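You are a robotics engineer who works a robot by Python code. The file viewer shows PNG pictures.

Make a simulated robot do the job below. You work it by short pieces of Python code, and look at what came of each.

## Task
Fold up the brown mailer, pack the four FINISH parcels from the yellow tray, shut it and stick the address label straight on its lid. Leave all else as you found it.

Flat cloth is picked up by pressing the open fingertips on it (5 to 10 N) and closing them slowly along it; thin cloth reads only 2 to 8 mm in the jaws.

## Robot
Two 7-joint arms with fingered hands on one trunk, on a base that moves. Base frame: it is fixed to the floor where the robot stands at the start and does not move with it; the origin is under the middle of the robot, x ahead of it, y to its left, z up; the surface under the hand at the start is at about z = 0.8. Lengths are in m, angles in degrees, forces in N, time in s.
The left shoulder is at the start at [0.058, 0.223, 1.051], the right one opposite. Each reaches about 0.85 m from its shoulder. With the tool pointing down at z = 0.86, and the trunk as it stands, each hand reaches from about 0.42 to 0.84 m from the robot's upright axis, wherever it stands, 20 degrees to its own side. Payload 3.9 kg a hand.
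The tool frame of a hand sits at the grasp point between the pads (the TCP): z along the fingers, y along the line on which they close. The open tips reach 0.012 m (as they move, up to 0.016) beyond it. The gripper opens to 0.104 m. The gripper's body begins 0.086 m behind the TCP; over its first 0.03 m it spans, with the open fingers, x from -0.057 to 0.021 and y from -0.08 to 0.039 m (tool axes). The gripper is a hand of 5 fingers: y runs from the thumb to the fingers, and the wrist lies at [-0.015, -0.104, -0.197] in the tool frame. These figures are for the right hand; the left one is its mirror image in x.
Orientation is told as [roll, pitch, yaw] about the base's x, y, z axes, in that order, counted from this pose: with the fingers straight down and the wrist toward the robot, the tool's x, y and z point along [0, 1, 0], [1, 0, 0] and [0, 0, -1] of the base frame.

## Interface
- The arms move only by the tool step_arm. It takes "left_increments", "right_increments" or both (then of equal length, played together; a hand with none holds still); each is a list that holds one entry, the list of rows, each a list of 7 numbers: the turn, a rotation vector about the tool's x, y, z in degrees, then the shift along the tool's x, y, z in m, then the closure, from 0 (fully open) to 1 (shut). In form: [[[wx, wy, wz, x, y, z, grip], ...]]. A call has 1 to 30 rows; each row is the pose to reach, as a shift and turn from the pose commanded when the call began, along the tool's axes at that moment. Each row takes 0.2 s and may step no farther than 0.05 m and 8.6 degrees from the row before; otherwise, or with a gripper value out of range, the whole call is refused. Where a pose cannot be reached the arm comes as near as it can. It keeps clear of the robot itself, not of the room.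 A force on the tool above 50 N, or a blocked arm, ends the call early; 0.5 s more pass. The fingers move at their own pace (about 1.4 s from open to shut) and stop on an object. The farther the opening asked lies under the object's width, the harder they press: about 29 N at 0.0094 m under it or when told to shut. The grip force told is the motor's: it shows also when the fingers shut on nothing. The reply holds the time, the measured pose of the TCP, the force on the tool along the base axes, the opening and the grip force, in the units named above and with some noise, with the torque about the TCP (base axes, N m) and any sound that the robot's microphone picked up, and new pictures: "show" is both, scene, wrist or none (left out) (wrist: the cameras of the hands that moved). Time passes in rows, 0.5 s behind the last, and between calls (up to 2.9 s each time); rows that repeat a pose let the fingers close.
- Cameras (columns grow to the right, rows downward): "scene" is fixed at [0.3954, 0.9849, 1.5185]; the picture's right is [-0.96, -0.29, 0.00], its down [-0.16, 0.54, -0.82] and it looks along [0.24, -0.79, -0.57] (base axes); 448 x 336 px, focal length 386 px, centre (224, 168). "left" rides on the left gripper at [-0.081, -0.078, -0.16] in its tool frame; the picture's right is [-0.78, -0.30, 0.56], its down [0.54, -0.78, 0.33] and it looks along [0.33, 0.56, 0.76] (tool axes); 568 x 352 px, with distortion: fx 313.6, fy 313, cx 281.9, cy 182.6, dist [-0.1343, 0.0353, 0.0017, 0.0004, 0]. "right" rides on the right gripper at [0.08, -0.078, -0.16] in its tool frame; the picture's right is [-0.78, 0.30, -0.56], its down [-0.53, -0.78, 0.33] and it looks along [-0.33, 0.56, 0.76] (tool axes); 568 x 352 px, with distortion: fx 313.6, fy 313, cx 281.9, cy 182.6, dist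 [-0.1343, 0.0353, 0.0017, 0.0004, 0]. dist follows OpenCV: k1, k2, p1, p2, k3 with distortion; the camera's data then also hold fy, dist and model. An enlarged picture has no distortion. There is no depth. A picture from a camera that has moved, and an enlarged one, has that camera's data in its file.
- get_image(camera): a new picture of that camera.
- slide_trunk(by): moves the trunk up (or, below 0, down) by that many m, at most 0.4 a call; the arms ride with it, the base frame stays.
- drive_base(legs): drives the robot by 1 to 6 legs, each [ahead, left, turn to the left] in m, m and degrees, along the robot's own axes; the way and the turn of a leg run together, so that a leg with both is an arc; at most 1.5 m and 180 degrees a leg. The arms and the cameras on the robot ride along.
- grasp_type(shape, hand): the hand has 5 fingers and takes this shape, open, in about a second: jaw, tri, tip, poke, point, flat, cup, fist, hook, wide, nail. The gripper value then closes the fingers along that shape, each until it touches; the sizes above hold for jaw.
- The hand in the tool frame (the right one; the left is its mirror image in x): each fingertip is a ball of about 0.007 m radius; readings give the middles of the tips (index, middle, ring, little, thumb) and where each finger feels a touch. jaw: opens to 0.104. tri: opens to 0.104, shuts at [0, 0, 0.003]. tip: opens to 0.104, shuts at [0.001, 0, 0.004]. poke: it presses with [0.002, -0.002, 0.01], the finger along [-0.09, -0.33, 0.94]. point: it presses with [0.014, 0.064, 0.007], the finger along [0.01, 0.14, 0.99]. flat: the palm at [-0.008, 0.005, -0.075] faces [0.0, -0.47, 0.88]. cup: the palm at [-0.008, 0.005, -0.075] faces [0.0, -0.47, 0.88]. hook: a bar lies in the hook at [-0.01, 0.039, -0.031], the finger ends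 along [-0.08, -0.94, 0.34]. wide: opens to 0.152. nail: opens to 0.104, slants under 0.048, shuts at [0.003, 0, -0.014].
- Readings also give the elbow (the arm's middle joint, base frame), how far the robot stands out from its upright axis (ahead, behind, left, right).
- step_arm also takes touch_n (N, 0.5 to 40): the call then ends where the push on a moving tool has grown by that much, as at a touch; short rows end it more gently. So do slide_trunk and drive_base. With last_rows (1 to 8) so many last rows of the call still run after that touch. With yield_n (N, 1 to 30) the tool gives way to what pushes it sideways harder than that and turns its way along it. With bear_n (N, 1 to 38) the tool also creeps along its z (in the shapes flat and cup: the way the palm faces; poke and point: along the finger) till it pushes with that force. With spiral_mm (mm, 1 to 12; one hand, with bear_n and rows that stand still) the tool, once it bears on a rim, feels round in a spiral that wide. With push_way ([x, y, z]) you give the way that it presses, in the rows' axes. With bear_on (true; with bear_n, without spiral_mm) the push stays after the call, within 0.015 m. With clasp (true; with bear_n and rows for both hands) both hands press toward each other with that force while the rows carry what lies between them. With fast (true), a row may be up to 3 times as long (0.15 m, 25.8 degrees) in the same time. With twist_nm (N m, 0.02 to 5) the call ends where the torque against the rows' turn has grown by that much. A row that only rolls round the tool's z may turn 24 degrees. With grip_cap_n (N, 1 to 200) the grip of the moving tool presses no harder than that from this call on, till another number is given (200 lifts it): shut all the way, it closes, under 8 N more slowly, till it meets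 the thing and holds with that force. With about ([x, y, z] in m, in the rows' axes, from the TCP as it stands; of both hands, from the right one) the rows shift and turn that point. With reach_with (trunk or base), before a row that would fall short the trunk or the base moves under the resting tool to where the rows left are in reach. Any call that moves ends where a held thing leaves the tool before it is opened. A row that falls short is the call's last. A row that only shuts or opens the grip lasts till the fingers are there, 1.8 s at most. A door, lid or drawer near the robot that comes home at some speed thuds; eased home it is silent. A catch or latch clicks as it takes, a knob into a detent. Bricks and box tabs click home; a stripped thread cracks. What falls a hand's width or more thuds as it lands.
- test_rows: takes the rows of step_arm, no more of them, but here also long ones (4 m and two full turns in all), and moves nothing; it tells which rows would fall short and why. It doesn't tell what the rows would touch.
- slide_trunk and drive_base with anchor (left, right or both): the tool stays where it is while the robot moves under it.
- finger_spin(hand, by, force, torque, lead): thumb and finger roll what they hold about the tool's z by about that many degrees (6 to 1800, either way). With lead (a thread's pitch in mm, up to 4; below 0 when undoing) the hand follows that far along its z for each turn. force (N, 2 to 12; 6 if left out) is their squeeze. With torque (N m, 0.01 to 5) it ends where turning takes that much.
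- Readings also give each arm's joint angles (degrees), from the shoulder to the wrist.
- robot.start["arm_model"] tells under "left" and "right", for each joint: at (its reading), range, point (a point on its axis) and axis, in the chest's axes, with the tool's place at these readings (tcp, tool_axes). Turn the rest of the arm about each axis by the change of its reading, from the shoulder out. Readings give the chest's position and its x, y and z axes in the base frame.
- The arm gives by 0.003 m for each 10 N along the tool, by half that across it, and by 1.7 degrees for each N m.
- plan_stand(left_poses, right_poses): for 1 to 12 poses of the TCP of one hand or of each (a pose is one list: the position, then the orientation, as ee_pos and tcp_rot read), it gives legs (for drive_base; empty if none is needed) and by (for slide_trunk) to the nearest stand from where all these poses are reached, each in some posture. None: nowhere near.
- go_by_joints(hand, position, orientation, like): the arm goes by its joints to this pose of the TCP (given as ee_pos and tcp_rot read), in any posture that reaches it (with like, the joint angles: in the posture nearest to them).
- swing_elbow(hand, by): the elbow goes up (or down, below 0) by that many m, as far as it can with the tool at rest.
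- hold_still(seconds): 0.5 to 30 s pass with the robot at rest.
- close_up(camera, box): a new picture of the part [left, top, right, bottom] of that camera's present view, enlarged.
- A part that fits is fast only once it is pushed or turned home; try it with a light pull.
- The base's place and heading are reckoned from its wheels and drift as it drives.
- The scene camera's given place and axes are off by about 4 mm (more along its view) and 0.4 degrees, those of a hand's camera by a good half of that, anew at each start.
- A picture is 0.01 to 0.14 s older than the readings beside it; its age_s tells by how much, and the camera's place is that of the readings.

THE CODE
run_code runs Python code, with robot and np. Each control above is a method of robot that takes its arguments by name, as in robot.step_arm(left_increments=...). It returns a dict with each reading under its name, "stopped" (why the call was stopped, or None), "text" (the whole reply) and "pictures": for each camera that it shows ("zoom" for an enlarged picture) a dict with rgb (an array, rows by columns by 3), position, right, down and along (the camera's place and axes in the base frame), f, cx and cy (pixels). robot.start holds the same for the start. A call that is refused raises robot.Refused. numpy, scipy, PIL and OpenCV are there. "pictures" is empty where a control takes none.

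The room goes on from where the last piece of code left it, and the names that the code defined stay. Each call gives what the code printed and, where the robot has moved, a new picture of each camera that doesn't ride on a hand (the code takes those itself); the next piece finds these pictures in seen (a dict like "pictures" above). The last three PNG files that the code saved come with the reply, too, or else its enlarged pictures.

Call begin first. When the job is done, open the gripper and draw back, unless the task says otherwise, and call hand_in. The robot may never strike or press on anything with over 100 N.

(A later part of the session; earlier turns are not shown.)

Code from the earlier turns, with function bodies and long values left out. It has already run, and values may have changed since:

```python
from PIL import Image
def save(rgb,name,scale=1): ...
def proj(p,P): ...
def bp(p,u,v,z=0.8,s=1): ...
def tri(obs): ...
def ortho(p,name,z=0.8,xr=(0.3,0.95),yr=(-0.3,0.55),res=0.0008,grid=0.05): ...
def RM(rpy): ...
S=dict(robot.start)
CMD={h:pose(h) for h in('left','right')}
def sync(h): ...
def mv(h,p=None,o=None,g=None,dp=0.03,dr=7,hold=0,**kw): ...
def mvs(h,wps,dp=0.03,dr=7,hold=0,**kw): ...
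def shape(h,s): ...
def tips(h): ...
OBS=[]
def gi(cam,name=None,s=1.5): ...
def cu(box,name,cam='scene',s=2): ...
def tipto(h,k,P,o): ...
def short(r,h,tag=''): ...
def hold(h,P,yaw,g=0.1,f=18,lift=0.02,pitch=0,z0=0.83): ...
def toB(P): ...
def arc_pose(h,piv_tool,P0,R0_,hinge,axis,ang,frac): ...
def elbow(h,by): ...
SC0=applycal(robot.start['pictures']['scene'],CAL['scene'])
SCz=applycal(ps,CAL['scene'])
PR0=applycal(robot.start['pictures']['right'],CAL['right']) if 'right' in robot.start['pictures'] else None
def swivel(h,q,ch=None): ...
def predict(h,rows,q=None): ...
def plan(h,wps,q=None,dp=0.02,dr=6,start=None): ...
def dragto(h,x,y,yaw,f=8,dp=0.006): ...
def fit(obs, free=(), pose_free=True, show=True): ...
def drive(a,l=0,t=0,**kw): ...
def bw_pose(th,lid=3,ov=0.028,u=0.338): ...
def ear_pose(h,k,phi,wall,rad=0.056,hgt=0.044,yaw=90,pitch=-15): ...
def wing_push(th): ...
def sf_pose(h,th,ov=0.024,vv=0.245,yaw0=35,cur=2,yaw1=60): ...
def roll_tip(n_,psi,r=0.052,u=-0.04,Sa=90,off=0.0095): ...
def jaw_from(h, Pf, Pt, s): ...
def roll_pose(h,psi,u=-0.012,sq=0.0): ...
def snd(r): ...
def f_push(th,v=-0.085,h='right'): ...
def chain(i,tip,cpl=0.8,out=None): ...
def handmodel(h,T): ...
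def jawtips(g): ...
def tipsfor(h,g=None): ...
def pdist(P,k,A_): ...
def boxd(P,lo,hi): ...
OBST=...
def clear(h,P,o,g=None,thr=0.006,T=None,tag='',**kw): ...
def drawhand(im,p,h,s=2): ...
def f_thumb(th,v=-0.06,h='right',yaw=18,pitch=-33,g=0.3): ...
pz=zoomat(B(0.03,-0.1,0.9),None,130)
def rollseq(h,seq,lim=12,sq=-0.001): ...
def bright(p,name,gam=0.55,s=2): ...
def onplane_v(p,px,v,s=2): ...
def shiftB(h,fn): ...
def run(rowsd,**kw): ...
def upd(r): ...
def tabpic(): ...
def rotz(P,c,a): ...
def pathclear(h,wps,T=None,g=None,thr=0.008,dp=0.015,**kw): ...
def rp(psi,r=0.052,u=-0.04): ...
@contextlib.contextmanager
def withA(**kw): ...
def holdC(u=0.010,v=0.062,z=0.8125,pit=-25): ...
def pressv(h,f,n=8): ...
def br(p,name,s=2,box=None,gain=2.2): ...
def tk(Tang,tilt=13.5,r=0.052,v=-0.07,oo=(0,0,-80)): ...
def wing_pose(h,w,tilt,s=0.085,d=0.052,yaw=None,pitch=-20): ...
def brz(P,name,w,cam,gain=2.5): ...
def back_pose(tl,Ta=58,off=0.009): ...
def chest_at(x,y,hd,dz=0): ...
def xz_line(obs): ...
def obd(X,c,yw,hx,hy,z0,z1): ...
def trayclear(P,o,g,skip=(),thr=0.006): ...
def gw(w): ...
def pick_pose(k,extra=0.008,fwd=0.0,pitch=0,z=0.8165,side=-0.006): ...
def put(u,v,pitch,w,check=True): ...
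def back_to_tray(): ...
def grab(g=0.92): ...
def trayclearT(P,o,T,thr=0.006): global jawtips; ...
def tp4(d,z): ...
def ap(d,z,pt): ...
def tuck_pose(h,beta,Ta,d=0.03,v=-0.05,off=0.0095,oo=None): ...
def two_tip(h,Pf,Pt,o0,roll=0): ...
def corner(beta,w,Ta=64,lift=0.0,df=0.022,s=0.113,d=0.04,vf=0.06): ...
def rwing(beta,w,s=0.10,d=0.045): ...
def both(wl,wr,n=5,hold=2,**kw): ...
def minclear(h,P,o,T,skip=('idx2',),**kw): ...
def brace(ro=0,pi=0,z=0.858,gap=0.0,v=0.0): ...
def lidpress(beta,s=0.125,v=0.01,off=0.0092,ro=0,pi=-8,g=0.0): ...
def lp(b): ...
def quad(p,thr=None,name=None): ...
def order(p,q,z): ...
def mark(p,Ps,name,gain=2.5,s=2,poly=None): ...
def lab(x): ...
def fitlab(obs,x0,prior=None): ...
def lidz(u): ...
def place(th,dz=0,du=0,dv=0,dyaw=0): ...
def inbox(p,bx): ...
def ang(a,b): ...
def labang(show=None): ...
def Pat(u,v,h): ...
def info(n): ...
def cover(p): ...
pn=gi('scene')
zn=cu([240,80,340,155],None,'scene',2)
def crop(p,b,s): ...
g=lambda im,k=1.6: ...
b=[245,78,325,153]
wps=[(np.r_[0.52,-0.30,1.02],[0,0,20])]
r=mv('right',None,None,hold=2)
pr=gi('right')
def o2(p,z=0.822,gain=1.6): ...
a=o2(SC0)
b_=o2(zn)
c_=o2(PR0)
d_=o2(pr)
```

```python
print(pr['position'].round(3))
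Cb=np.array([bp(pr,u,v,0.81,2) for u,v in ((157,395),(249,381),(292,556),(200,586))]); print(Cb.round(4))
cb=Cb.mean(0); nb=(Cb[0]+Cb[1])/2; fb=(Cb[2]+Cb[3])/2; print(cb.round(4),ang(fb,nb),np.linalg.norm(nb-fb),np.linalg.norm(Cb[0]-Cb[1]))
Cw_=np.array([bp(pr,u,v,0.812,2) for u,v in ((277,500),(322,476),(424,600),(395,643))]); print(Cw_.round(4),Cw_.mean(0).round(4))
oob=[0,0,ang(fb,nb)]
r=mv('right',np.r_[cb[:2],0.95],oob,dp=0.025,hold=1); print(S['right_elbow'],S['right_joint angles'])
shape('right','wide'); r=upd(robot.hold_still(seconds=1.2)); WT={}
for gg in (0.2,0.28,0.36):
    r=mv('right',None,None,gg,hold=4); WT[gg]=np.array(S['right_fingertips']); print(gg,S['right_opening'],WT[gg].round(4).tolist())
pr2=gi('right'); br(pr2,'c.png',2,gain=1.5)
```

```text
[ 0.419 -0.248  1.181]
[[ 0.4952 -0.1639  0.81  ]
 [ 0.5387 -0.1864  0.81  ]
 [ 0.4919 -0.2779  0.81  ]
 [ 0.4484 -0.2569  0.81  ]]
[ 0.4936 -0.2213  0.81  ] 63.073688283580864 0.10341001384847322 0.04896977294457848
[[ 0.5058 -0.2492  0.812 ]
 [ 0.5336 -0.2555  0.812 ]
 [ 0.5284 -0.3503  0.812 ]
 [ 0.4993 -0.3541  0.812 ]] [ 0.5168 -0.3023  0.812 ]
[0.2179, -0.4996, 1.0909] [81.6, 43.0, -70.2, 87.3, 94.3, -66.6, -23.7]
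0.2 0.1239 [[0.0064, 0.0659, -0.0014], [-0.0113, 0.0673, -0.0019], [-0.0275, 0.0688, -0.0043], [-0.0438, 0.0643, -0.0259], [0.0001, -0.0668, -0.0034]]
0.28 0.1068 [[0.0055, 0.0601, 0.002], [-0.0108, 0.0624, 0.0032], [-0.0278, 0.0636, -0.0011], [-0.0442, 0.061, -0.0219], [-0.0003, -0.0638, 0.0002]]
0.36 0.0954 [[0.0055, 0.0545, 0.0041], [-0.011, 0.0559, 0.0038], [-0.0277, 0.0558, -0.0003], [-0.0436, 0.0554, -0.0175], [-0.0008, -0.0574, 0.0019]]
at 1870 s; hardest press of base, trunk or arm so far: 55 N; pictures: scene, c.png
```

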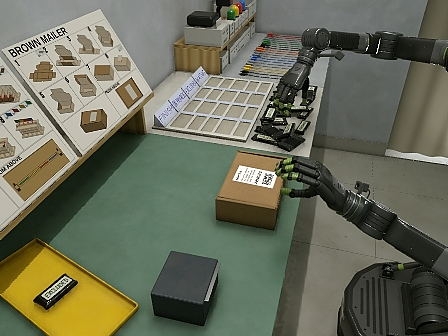

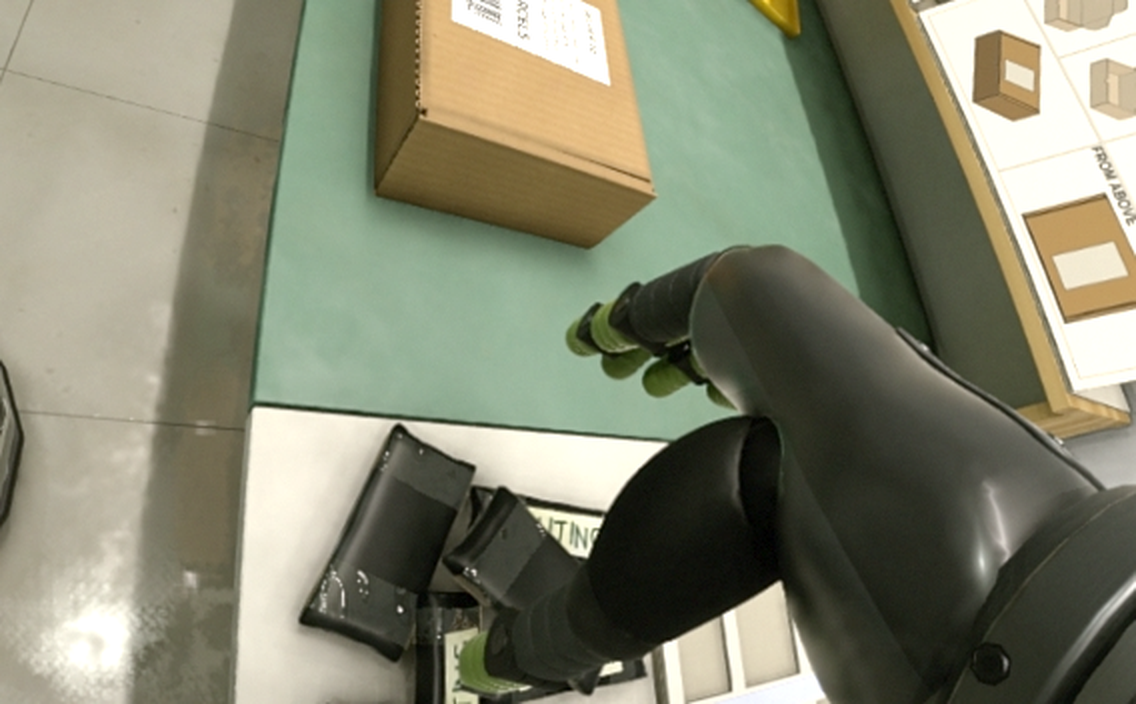

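```python
Cb2=[]
for a,b in zip(((157,395),(249,381),(292,556),(200,586)),((398,423),(475,466),(396,661),(299,622))):
    X,er=tri([(pr,a[0],a[1],2),(pr2,b[0],b[1],2)]); print(X,er, bp(pr2,b[0],b[1],0.81,2).round(4)); Cb2.append(bp(pr2,b[0],b[1],0.81,2))
Cb2=np.array(Cb2); cb=Cb2.mean(0); nb=(Cb2[0]+Cb2[1])/2; fb=(Cb2[2]+Cb2[3])/2; oob=[0,0,ang(fb,nb)]; print(cb,oob)
Rb_=RM(oob); Pgb=np.r_[cb[:2],0.811]+Rb_[:,0]*0.008+Rb_[:,1]*0.0005
plan('right',[(Pgb+[0,0,0.03],oob),(Pgb,oob),(np.r_[0.463,-0.222,0.811],[0,0,95])])
r=mv('right',Pgb+[0,0,0.032],oob,0.235,dp=0.015,hold=4); short(r,'right'); print(S['right_opening'],tips('right').round(4))
pr3=gi('right'); T0=tips('right').copy(); T0[:,2]=0.81; mark(pr3,list(T0)+list(Cb2),'c.png',gain=1.5); zn2=cu([250,105,320,158],None,'scene',2); br(zn2,'a.png',2,gain=1.5)
```

```text
[ 0.4969 -0.1626  0.8023] [0.0004 0.0004] [ 0.4943 -0.1652  0.81  ]
[ 0.5413 -0.1847  0.8017] [0.0004 0.0004] [ 0.5371 -0.1861  0.81  ]
[ 0.4932 -0.2792  0.8033] [0.0008 0.0008] [ 0.4909 -0.2795  0.81  ]
[ 0.4492 -0.2581  0.8   ] [0.001 0.001] [ 0.4473 -0.2588  0.81  ]
[ 0.49238093 -0.22242363  0.81      ] [0, 0, np.float64(63.48498729193144)]
plan right err 0.0000 margin 40 at 13/14 [66, 35, -65, 73, 100, -75, -69] elbow zmin 1.017 wrist zmin 1.008 end q [66, 35, -65, 73, 100, -75, -69] elbow [ 0.22 -0.47  1.02]
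 r [0.4866, -0.2201, 0.8439] F [-0.13, 0.13, -0.22] None  
0.1133 [[ 0.5093 -0.1606  0.8419]
 [ 0.5262 -0.1671  0.8428]
 [ 0.5401 -0.1741  0.8463]
 [ 0.5519 -0.1842  0.8653]
 [ 0.4573 -0.2797  0.8461]]
at 1873 s; hardest press of base, trunk or arm so far: 55 N; pictures: scene, c.png, a.png
```

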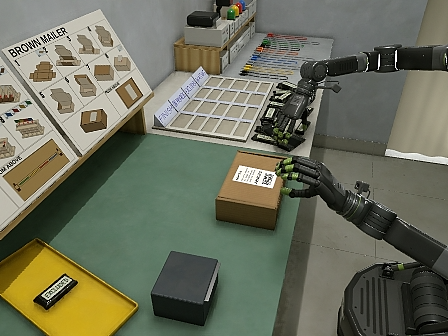

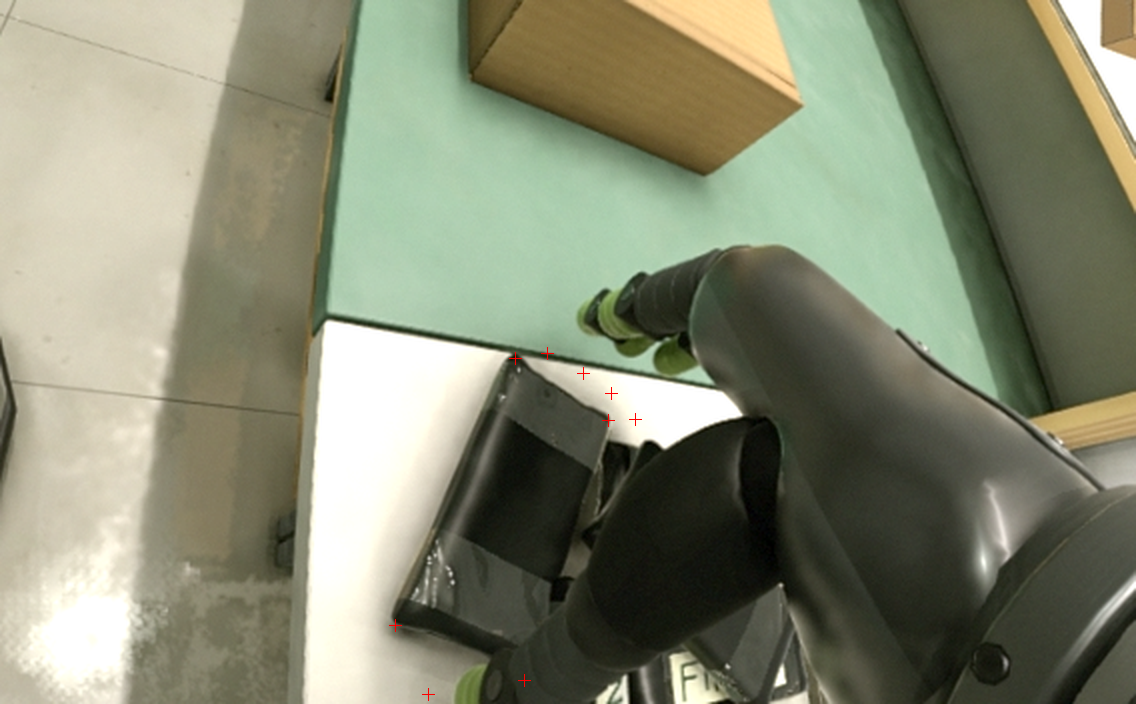

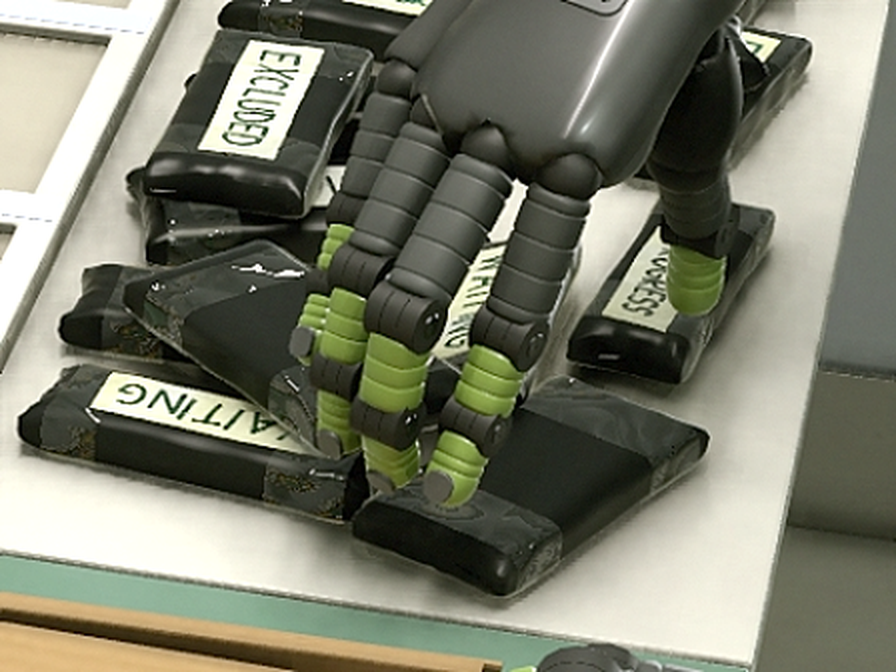

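```python
Pgb=Pgb+Rb_[:,1]*0.002
r=mv('right',Pgb+[0,0,0.02],oob,0.235,dp=0.006,hold=1)
r=mv('right',Pgb+[0,0,0.0015],oob,0.235,dp=0.003,hold=2,touch_n=2); short(r,'right'); print(tips('right').round(4))
if not r['stopped']:
    for gg in (0.29,0.33,0.40):
        r=mv('right',None,None,gg,hold=4,grip_cap_n=6); short(r,'right',gg); print(S['right_opening'],S['right_grasp_force'])
    print(tips('right').round(4))
pr3=gi('right'); br(pr3,'c.png',2,gain=1.5); zn2=cu([250,105,320,158],None,'scene',2); br(zn2,'a.png',2,gain=1.5)
```

```text
r [0.4845, -0.2162, 0.8121] F [-0.25, 0.17, -0.05] None  
[[ 0.5078 -0.1569  0.8109]
 [ 0.5247 -0.1636  0.8118]
 [ 0.5385 -0.1708  0.8153]
 [ 0.5505 -0.1805  0.8358]
 [ 0.4545 -0.2755  0.8135]]
0.29 r [0.4845, -0.2162, 0.8121] F [0.1, -0.01, -0.02] None  
0.1046 0.1
0.33 r [0.4876, -0.2165, 0.8116] F [-0.22, -0.24, 0.53] [[0.0062, 0.0499, 0.0045], None, None, None, [0.0004, -0.0538, 0.0047]]  
0.103 3.2
0.4 r [0.4859, -0.2167, 0.8127] F [-0.02, 0.15, 1.55] [[0.0063, 0.0492, 0.0036], [-0.0114, 0.0502, 0.004], [-0.0278, 0.051, 0.0034], None, [0.0004, -0.054, 0.0054]]  
0.0984 5.8
[[ 0.5045 -0.165   0.8094]
 [ 0.5211 -0.1706  0.8089]
 [ 0.5341 -0.1814  0.813 ]
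 [ 0.5479 -0.1881  0.8285]
 [ 0.4598 -0.2699  0.8103]]
at 1880 s; hardest press of base, trunk or arm so far: 55 N; pictures: scene, c.png, a.png
```

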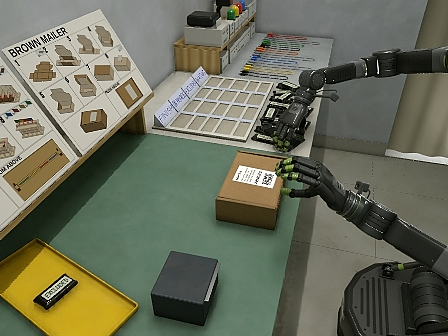

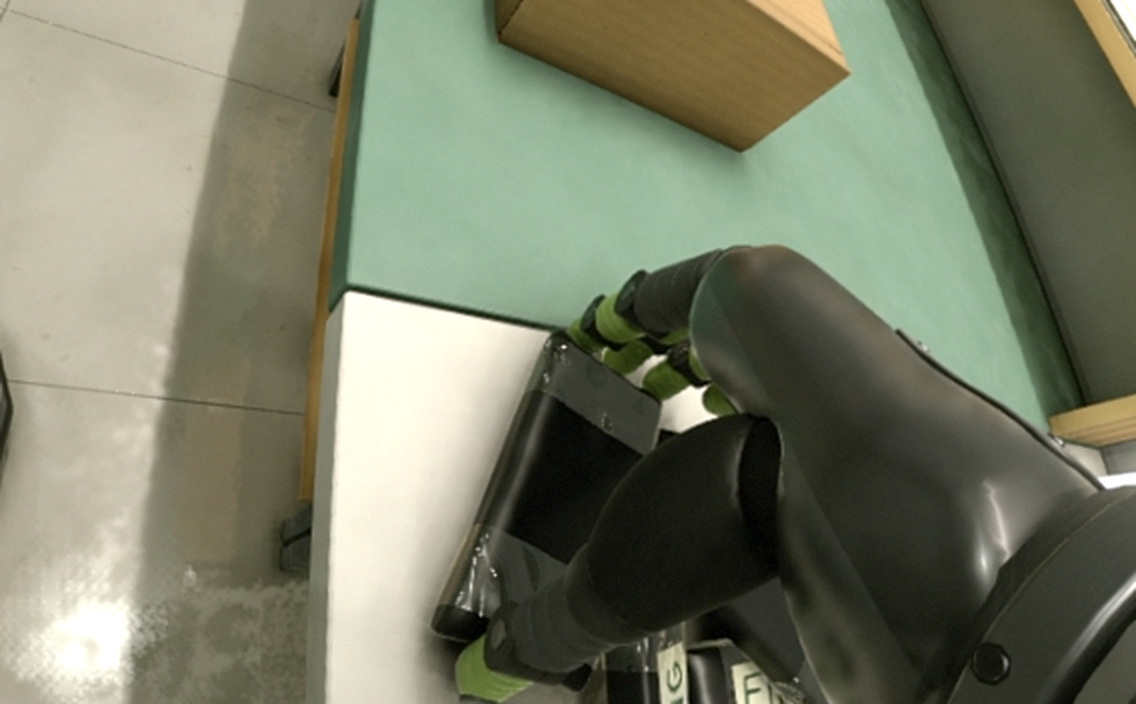

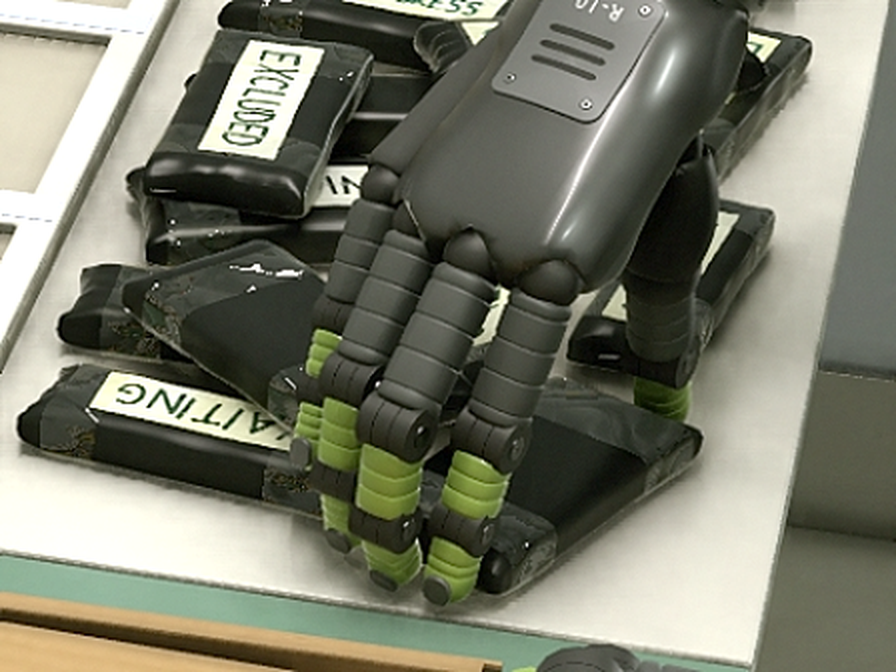

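```python
sync('right'); Pc,Rc=CMD['right']
r=mv('right',np.r_[Pc[0]-0.010,Pc[1]+0.003,0.8128],[0,0,68],dp=0.003,dr=2,hold=1); short(r,'right')
r=mv('right',np.r_[0.4645,-0.221,0.8128],[0,0,95],dp=0.003,dr=3,hold=2); short(r,'right'); print(S['right_opening'],S['right_elbow'])
r=mv('right',None,None,0.27,hold=5); short(r,'right'); print(S['right_opening'])
r=mv('right',CMD['right'][0]+[0,0,0.04],None,dp=0.005); short(r,'right')
r=mv('right',np.r_[0.53,-0.32,0.97],[0,0,30],dp=0.025,hold=2); short(r,'right')
pr=gi('right'); zn=cu([240,80,340,155],None,'scene',2)
d_=o2(pr,0.815); b_=o2(zn); save(np.hstack([o2(SC0),b_]),'a.png',1); save(d_,'b.png',2); br(pr,'c.png',2,gain=1.5)
```

```text
r [0.4772, -0.2138, 0.8128] F [0.5, -0.9, 1.7] [[0.0064, 0.0506, 0.0041], [-0.0106, 0.0514, 0.0035], [-0.0279, 0.0512, 0.0043], None, [-0.0011, -0.0536, 0.0048]]  
 r [0.4657, -0.2202, 0.8124] F [-0.45, 0.29, 1.69] [[0.0057, 0.0492, 0.0043], [-0.0106, 0.0503, 0.0037], [-0.0273, 0.0505, 0.0035], None, [-0.0009, -0.056, 0.0047]]  
0.1003 [0.2242, -0.4693, 1.0352]
 r [0.4666, -0.2214, 0.8117] F [0.08, 0.04, 0.27] None  
0.1075
 r [0.464, -0.2201, 0.8539] F [0.3, 0.2, 0.4] None  
 r [0.5312, -0.3208, 0.9707] F [0.42, -0.04, 0.45] None
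at 1892 s; hardest press of base, trunk or arm so far: 55 N; pictures: scene, a.png, b.png, c.png
```

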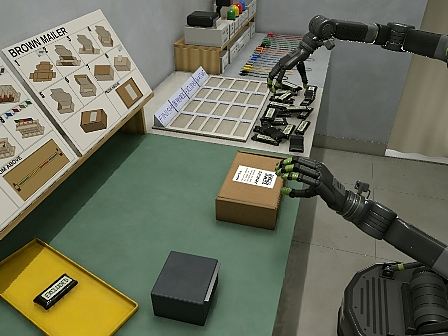

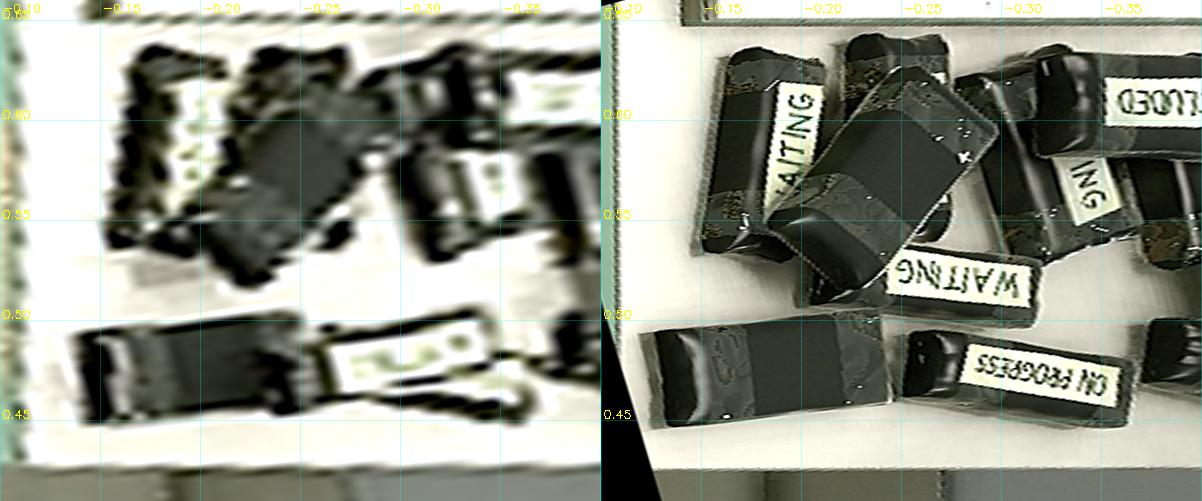

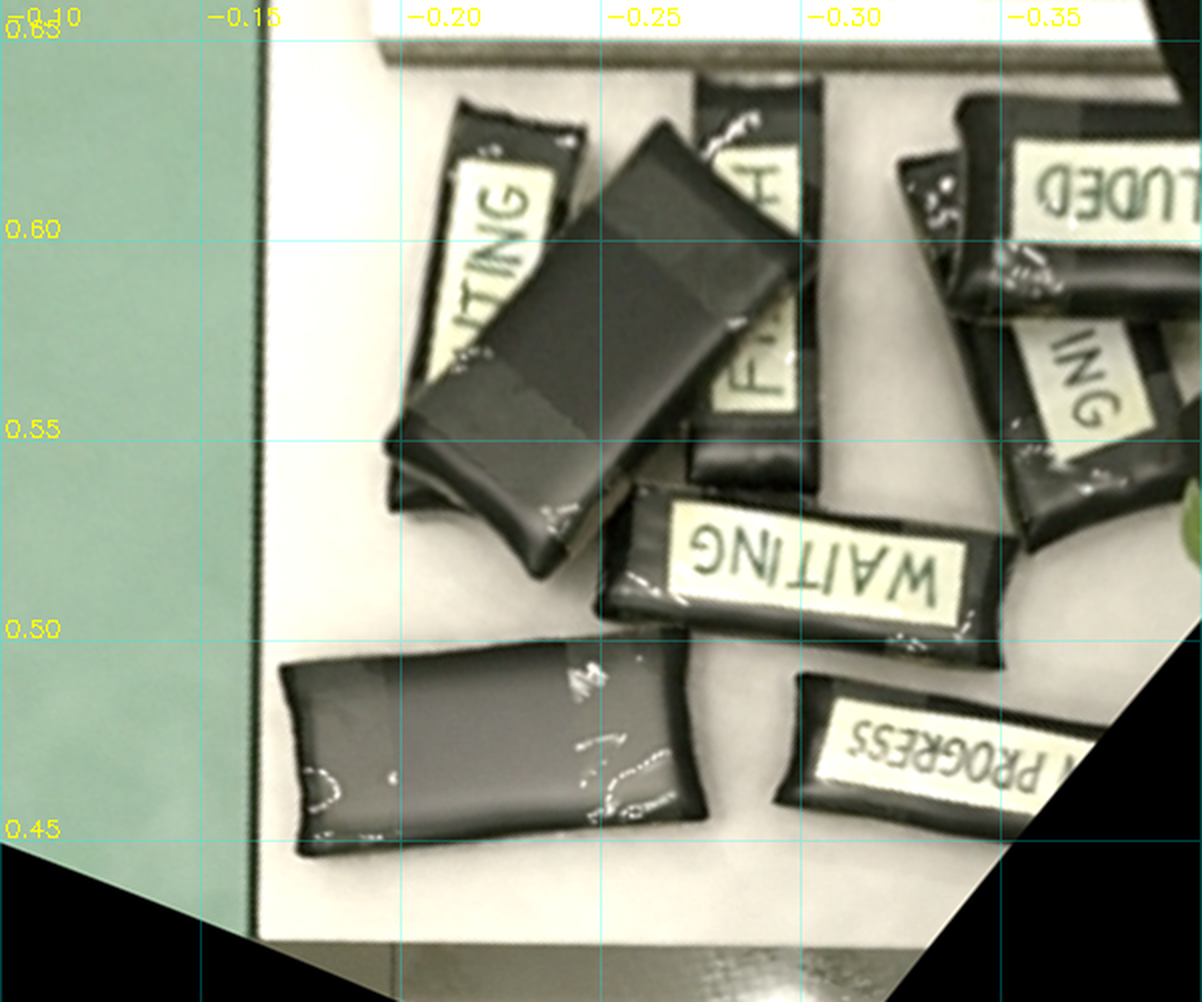

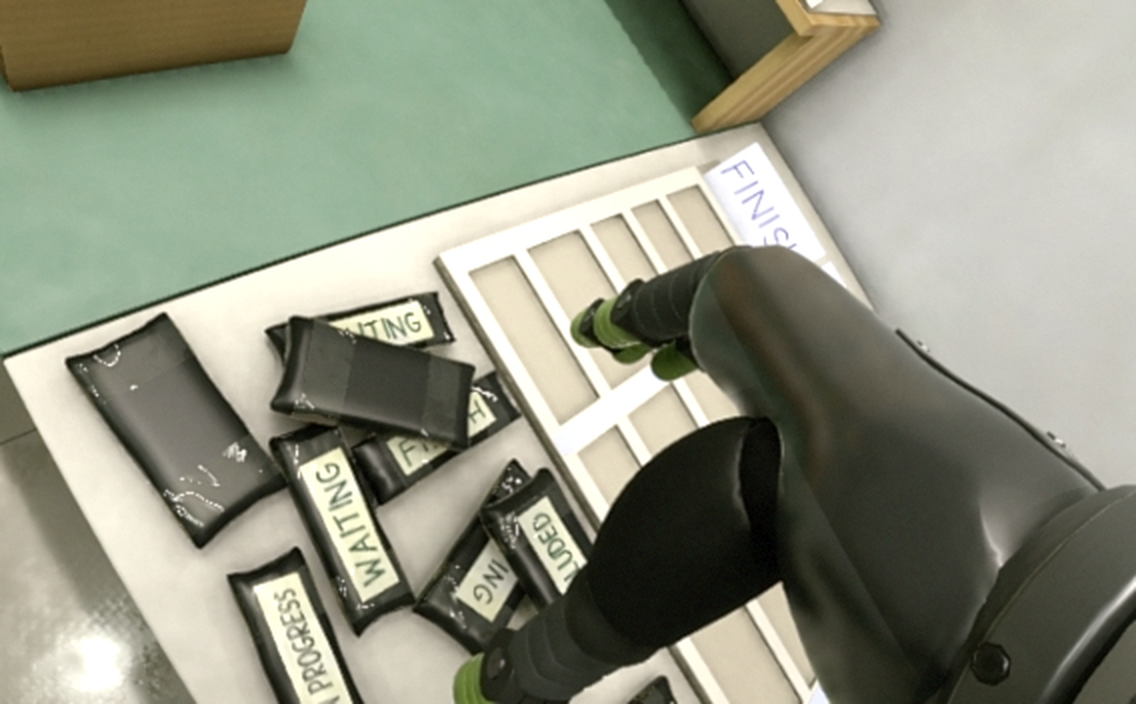

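```python
r=mv('right',np.r_[0.55,-0.40,0.99],[0,5,25],dp=0.025,hold=2); short(r,'right')
shape('right','point'); r=upd(robot.hold_still(seconds=1.2))
pr4=gi('right'); q=dict(pr4); q['rgb']=g(pr4['rgb'],1.6); ortho(q,'b.png',0.812,(0.41,0.62),(-0.47,-0.20),0.00025,grid=0.025); br(pr4,'c.png',2,gain=1.5); print(pr4['position'].round(3))
```

```text
r [0.5486, -0.4004, 0.9893] F [0.1, 0.07, 0.07] None  
[ 0.457 -0.354  1.154]
at 1896 s; hardest press of base, trunk or arm so far: 55 N; pictures: scene, b.png, c.png
```

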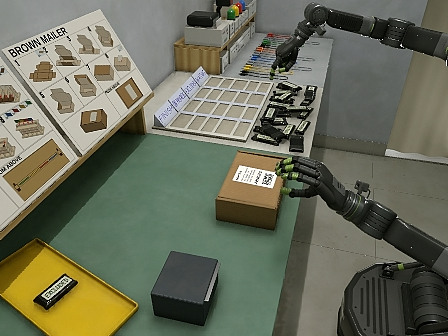

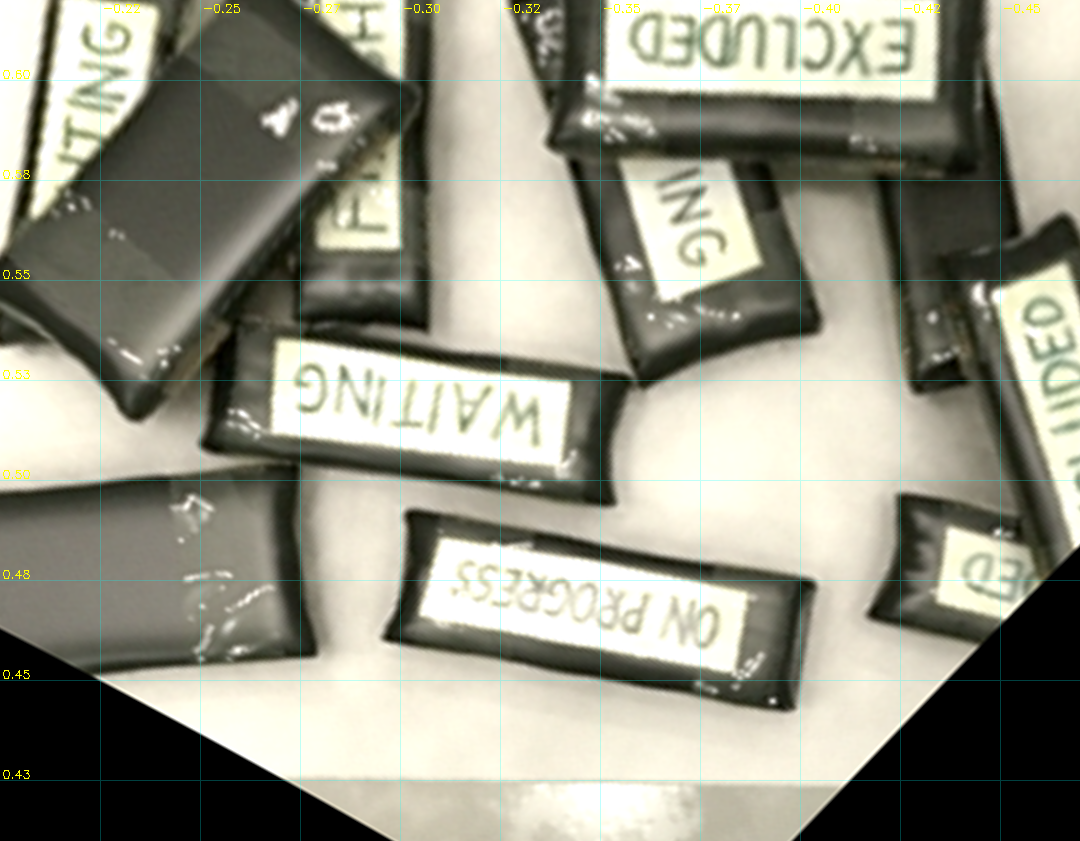

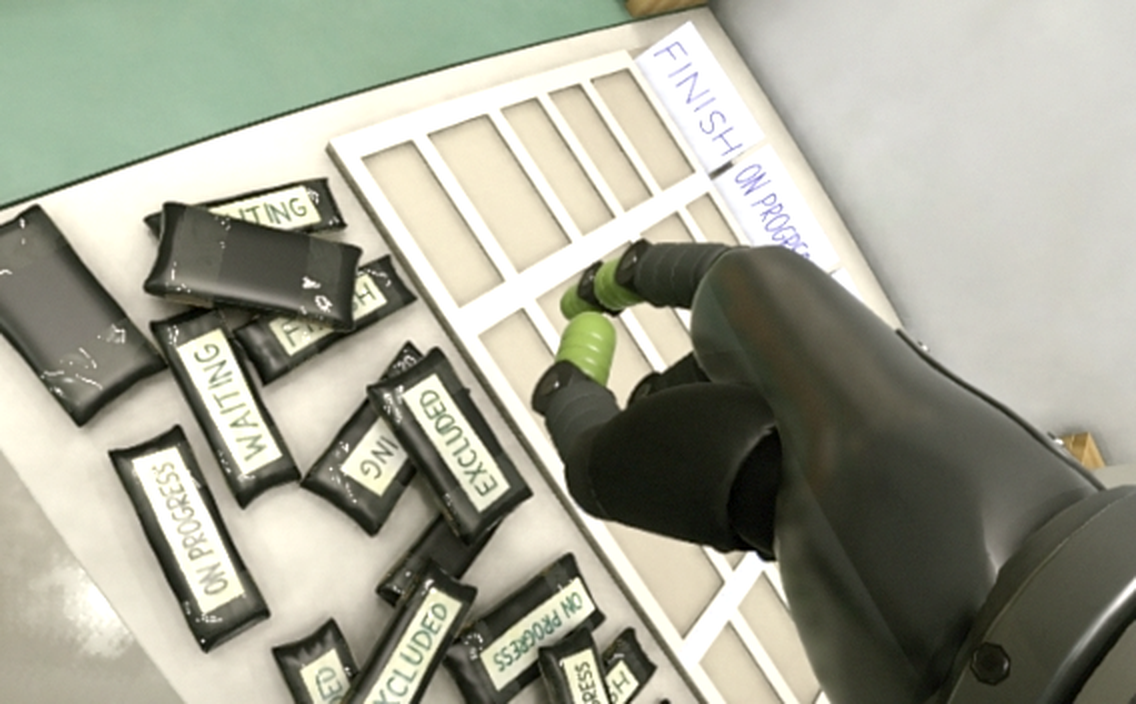

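```python
OB0=dict(OBST); OBST.pop('parcels'); OBST.pop('label',None)
OBST.update(pLB=([0.515,-0.30,0.8],[0.63,-0.2,0.842]),pEX=([0.572,-0.44,0.8],[0.625,-0.335,0.845]),pW2=([0.527,-0.405,0.8],[0.6,-0.349,0.822]),pE2=([0.462,-0.53,0.8],[0.5,-0.418,0.822]),pE3=([0.465,-0.48,0.8],[0.565,-0.435,0.845]),pOP=([0.443,-0.403,0.8],[0.483,-0.297,0.820]),pBL=([0.447,-0.277,0.8],[0.503,-0.172,0.822]),pFI=([0.538,-0.306,0.8],[0.64,-0.274,0.82]))
TP=np.array(S['right_fingertips'])
path=[(0.497,-0.372),(0.4835,-0.362),(0.4835,-0.350),(0.488,-0.316)]
for oo5 in ([0,10,0],[0,15,10],[0,20,0]):
    wps=[(tipto('right',0,[path[0][0],path[0][1],0.88],oo5),oo5)]+[(tipto('right',0,[x,y,0.8095],oo5),oo5) for x,y in path]
    plan('right',wps); pathclear('right',wps,T=TP,thr=0.012)
```

```text
plan right err 0.0000 margin 36 at 15/16 [68, 58, -77, 108, 53, -68, 53] elbow zmin 1.062 wrist zmin 1.033 end q [68, 58, -77, 108, 53, -68, 53] elbow [ 0.14 -0.56  1.06]
path: idx2-pOP -7@[0.423, -0.376, 0.82], idx2-table 2@[0.436, -0.386, 0.82], idx1-pOP 2@[0.423, -0.376, 0.82]
plan right err 0.0000 margin 42 at 15/16 [70, 57, -77, 102, 64, -68, 36] elbow zmin 1.069 wrist zmin 1.043 end q [70, 57, -77, 102, 64, -68, 36] elbow [ 0.15 -0.55  1.07]
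path: idx2-pOP -7@[0.427, -0.386, 0.826], idx2-table 2@[0.441, -0.396, 0.826], idx1-pOP 2@[0.427, -0.386, 0.826]
plan right err 0.0000 margin 36 at 7/16 [83, 59, -79, 97, 75, -79, 37] elbow zmin 1.077 wrist zmin 1.052 end q [75, 53, -81, 99, 66, -74, 47] elbow [ 0.17 -0.54  1.08]
path: idx2-pOP -7@[0.426, -0.376, 0.831], idx2-table 2@[0.439, -0.386, 0.831], idx1-pOP 3@[0.426, -0.376, 0.831]
at 1896 s; hardest press of base, trunk or arm so far: 55 N; pictures: none, as the robot has not moved
```

```python
oo5=[0,10,5]
T5=lambda x,y,z: (tipto('right',0,[x,y,z],oo5),oo5)
r=mvs('right',[T5(0.497,-0.372,0.90),T5(0.497,-0.372,0.835)],dp=0.02); r=mv('right',None,None,hold=1); print(tips('right')[0].round(4))
r=mv('right',*T5(0.497,-0.372,0.8095),dp=0.004,hold=1,touch_n=2); short(r,'right'); print(tips('right')[0].round(4))
for x,y in path[1:]:
    r=mv('right',*T5(x,y,0.8095),dp=0.002,hold=1); short(r,'right'); print(tips('right')[0].round(4))
r=mv('right',*T5(0.489,-0.316,0.85),dp=0.005)
r=mv('right',np.r_[0.55,-0.39,0.98],[0,5,25],dp=0.025,hold=2)
shape('right','tri'); r=upd(robot.hold_still(seconds=1.2))
pr4=gi('right'); q=dict(pr4); q['rgb']=g(pr4['rgb'],1.6); ortho(q,'b.png',0.812,(0.41,0.62),(-0.47,-0.20),0.00025,grid=0.025); br(pr4,'c.png',2,gain=1.5)
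for gg in (0.5,0.56,0.68):
    r=mv('right',None,None,gg,hold=4); print(gg,S['right_opening'],np.round(S['right_fingertips'],4).tolist())
```

```text
[ 0.4971 -0.372   0.8361]
 r [0.4377, -0.3913, 0.8207] F [-0.5, 0.2, 1.0] None  
[ 0.4968 -0.372   0.8098]
 r [0.4243, -0.3805, 0.8204] F [0.4, -0.1, -0.5] None  
[ 0.4835 -0.3612  0.8096]
 r [0.4238, -0.371, 0.8213] F [0.9, 0.4, 0.0] None  
[ 0.483  -0.3517  0.8105]
 r [0.4296, -0.3328, 0.8203] F [1.0, 0.2, -0.2] None  
[ 0.4887 -0.3137  0.8089]
0.5 0.0522 [[0.0083, 0.0328, 0.0039], [-0.0093, 0.0325, 0.005], [-0.0256, -0.0074, -0.0548], [-0.0357, -0.0077, -0.062], [0.0002, -0.034, 0.003]]
0.56 0.0458 [[0.0085, 0.0297, 0.0036], [-0.009, 0.03, 0.0048], [-0.0256, -0.0074, -0.0548], [-0.0374, -0.0077, -0.061], [0.0002, -0.0313, 0.0031]]
0.68 0.0347 [[0.009, 0.0234, 0.0041], [-0.0094, 0.0231, 0.0048], [-0.0256, -0.0074, -0.0548], [-0.0362, -0.0079, -0.0623], [0.0005, -0.0238, 0.003]]
at 1921 s; hardest press of base, trunk or arm so far: 55 N; pictures: scene, b.png, c.png
```

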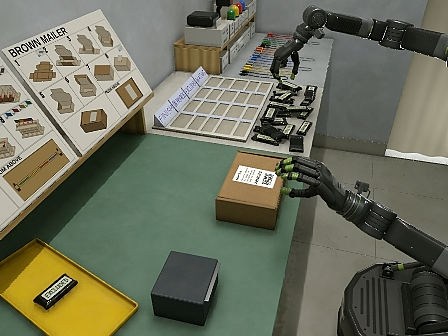

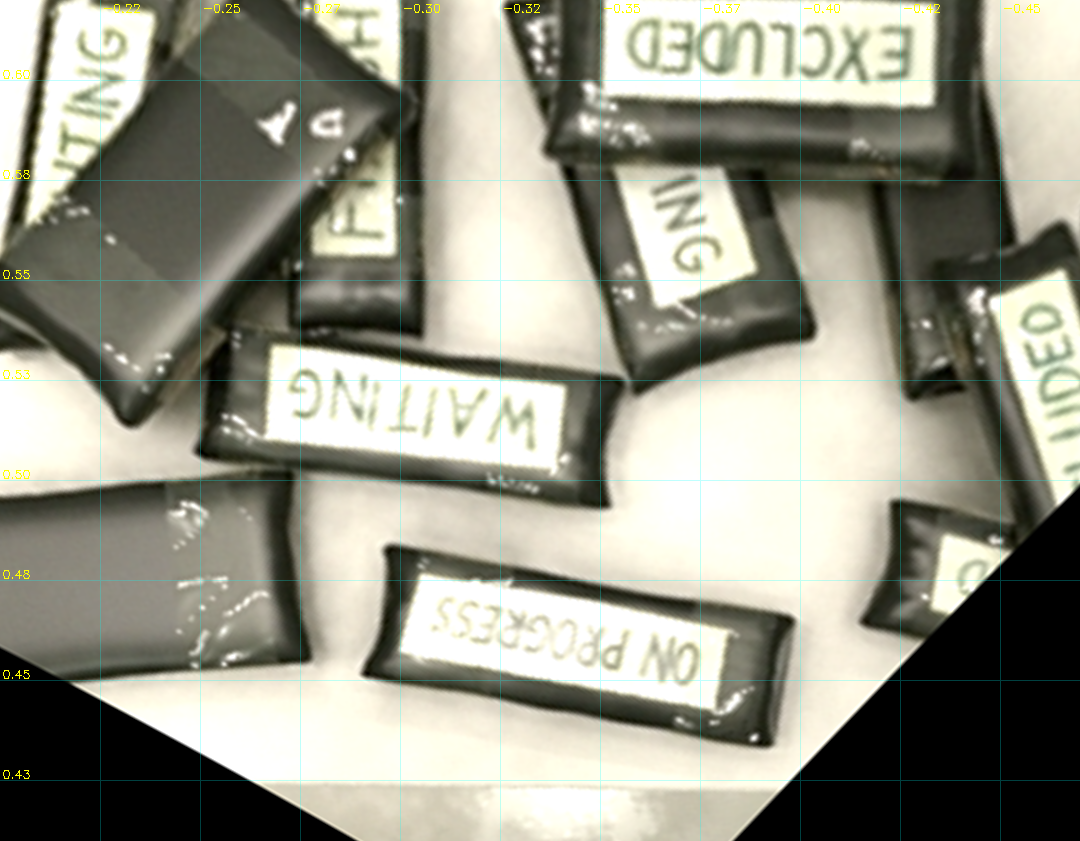

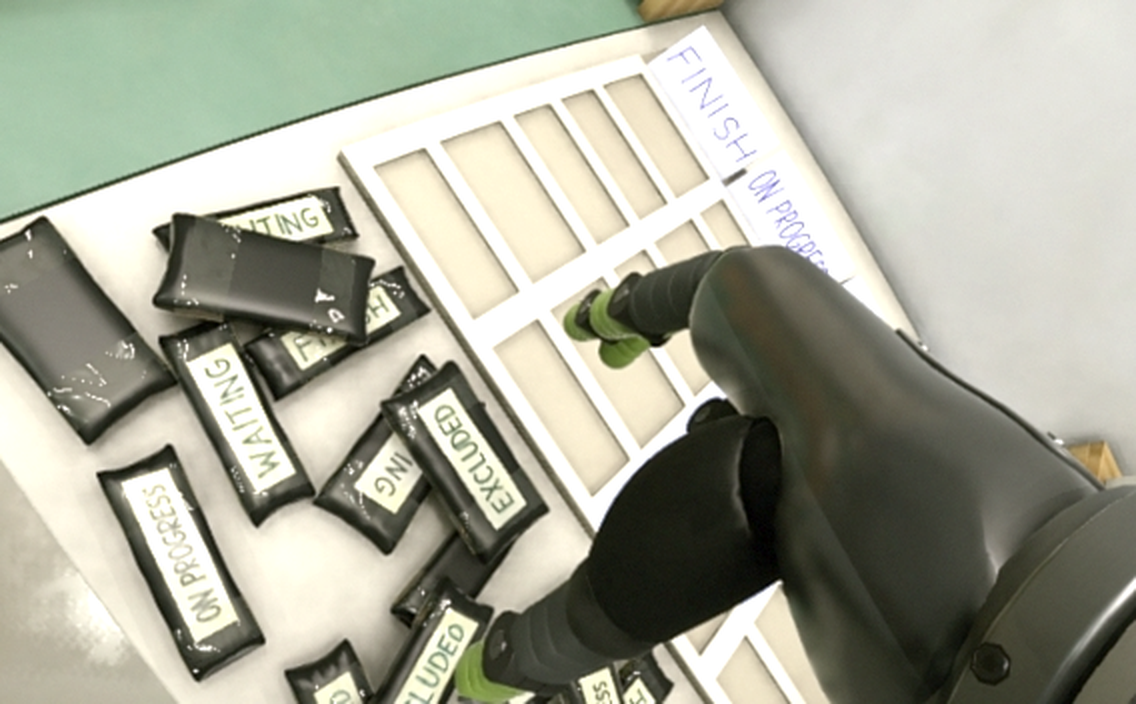

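```python
ow=[0,0,-7]; Pw=np.array([0.5148,-0.3225,0.8118])
wps=[(Pw+[0,0,0.09],ow,0.62),(Pw+[0,0,0.03],ow,0.62)]
plan('right',wps+[(Pw,ow)])
r=mvs('right',wps,dp=0.02); r=mv('right',None,None,hold=3); print(S['right_opening'],tips('right')[[0,1,4]].round(4))
r=mv('right',Pw+[0,0,0.016],ow,dp=0.005,hold=2); print(tips('right')[[0,1,4]].round(4))
r=mv('right',Pw,ow,dp=0.002,hold=1,touch_n=3); short(r,'right'); print(tips('right')[[0,1,4]].round(4))
zn2=cu([265,105,325,150],None,'scene',2); br(zn2,'a.png',2,gain=1.5); pr3=gi('right'); br(pr3,'c.png',2,gain=1.5)
```

```text
plan right err 0.0000 margin 44 at 5/11 [78, 50, -77, 99, 50, -71, 58] elbow zmin 1.048 wrist zmin 1.009 end q [68, 48, -79, 94, 41, -63, 61] elbow [ 0.18 -0.52  1.05]
0.0397 [[ 0.5418 -0.3169  0.8368]
 [ 0.5401 -0.3346  0.8369]
 [ 0.4885 -0.3187  0.8383]]
[[ 0.5427 -0.3154  0.8235]
 [ 0.541  -0.3331  0.8236]
 [ 0.4894 -0.3172  0.825 ]]
 r [0.515, -0.323, 0.8125] F [-0.1, 0.3, 0.2] None  
[[ 0.5416 -0.3178  0.8084]
 [ 0.5396 -0.3354  0.8086]
 [ 0.4883 -0.3191  0.81  ]]
at 1927 s; hardest press of base, trunk or arm so far: 55 N; pictures: scene, a.png, c.png
```

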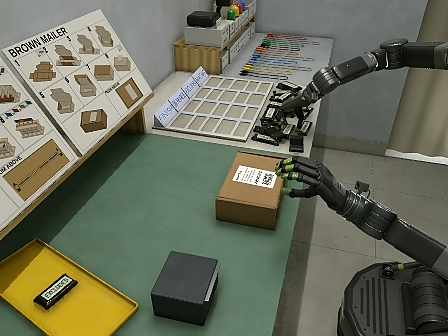

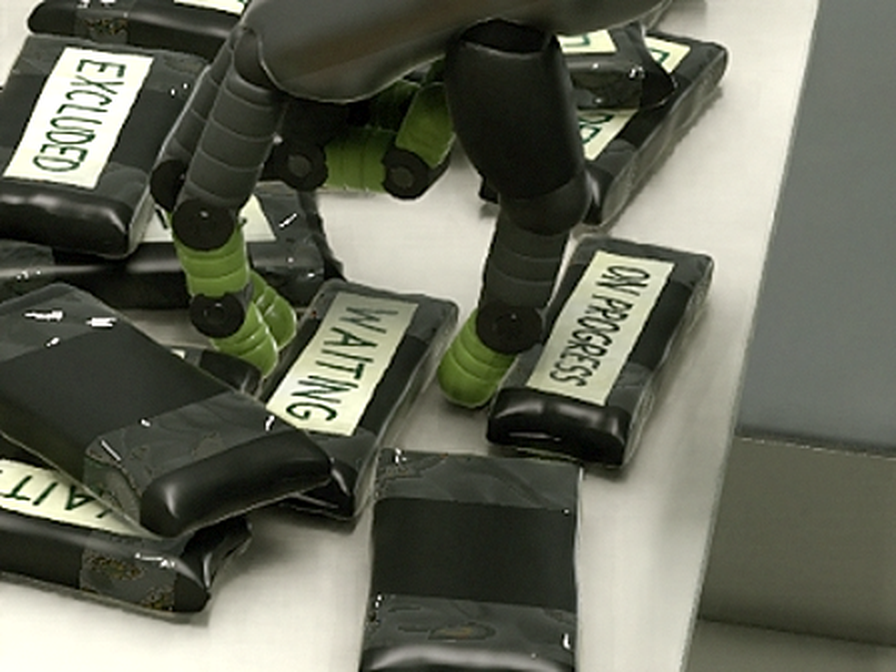

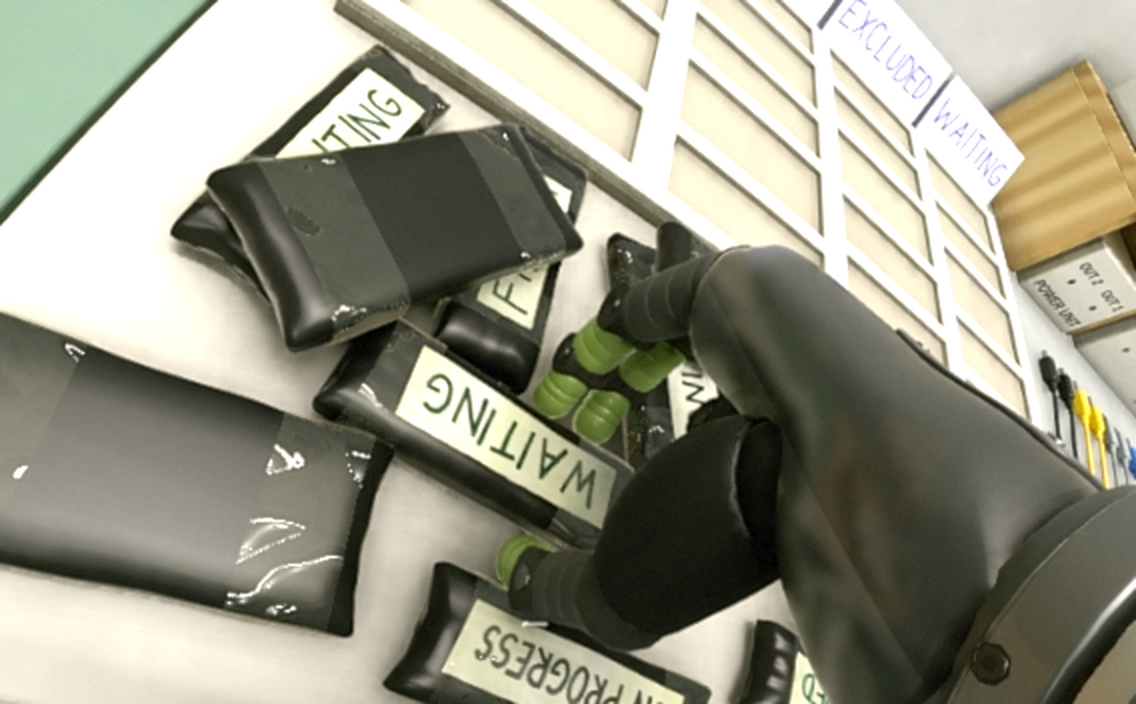

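```python
r=mv('right',Pw+[-0.001,0,-0.001],ow,hold=2); short(r,'right')
for gg in (0.72,0.85):
    r=mv('right',None,None,gg,hold=4,grip_cap_n=9); short(r,'right',gg); print(S['right_opening'],S['right_grasp_force'])
Pc=CMD['right'][0].copy()
r=mv('right',Pc+[-0.003,-0.004,0.003],[0,0,-9],dp=0.002,hold=1); short(r,'right')
r=mv('right',Pc+[-0.0055,-0.015,0.005],[0,0,-9],dp=0.002,hold=1); short(r,'right')
r=mv('right',Pc+[-0.009,-0.016,0.024],[0,0,-9],dp=0.003,hold=2); short(r,'right'); print(S['right_opening'],r.get('heard'))
zn2=cu([265,105,325,150],None,'scene',2); br(zn2,'a.png',2,gain=1.5); pr3=gi('right'); br(pr3,'c.png',2,gain=1.5)
```

```text
r [0.5145, -0.3229, 0.8122] F [0.51, 0.18, 1.57] [None, [-0.0128, 0.026, 0.0122], None, None, None]  
0.72 r [0.5132, -0.3236, 0.8119] F [0.21, 0.03, 2.6] [[0.0095, 0.0163, 0.0043], [-0.0092, 0.0172, 0.0041], None, None, [0.0006, -0.0181, 0.0058]]  
0.0315 7.6
0.85 r [0.5132, -0.3236, 0.8117] F [-0.5, 0.05, 2.22] [[0.0106, 0.0178, 0.0064], [-0.009, 0.017, 0.0031], None, None, [0.0002, -0.0187, 0.0038]]  
0.0329 8.8
 r [0.5109, -0.3262, 0.8146] F [-0.7, 0.1, -0.4] [[0.0079, 0.0173, 0.0037], [-0.0091, 0.0172, 0.0042], None, None, [-0.0005, -0.0163, 0.0035]]  
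 r [0.5077, -0.338, 0.8166] F [-1.0, -0.2, -0.7] [[0.008, 0.0166, 0.0044], [-0.0086, 0.0173, 0.0023], None, None, [-0.0003, -0.0169, 0.0027]]  
 r [0.5053, -0.339, 0.835] F [-0.1, -0.03, 0.06] [[0.0081, 0.0168, 0.0041], [-0.0091, 0.0168, 0.0039], None, None, [-0.0021, -0.0173, 0.0038]]  
0.0319 None
at 1937 s; hardest press of base, trunk or arm so far: 55 N; pictures: scene, a.png, c.png
```

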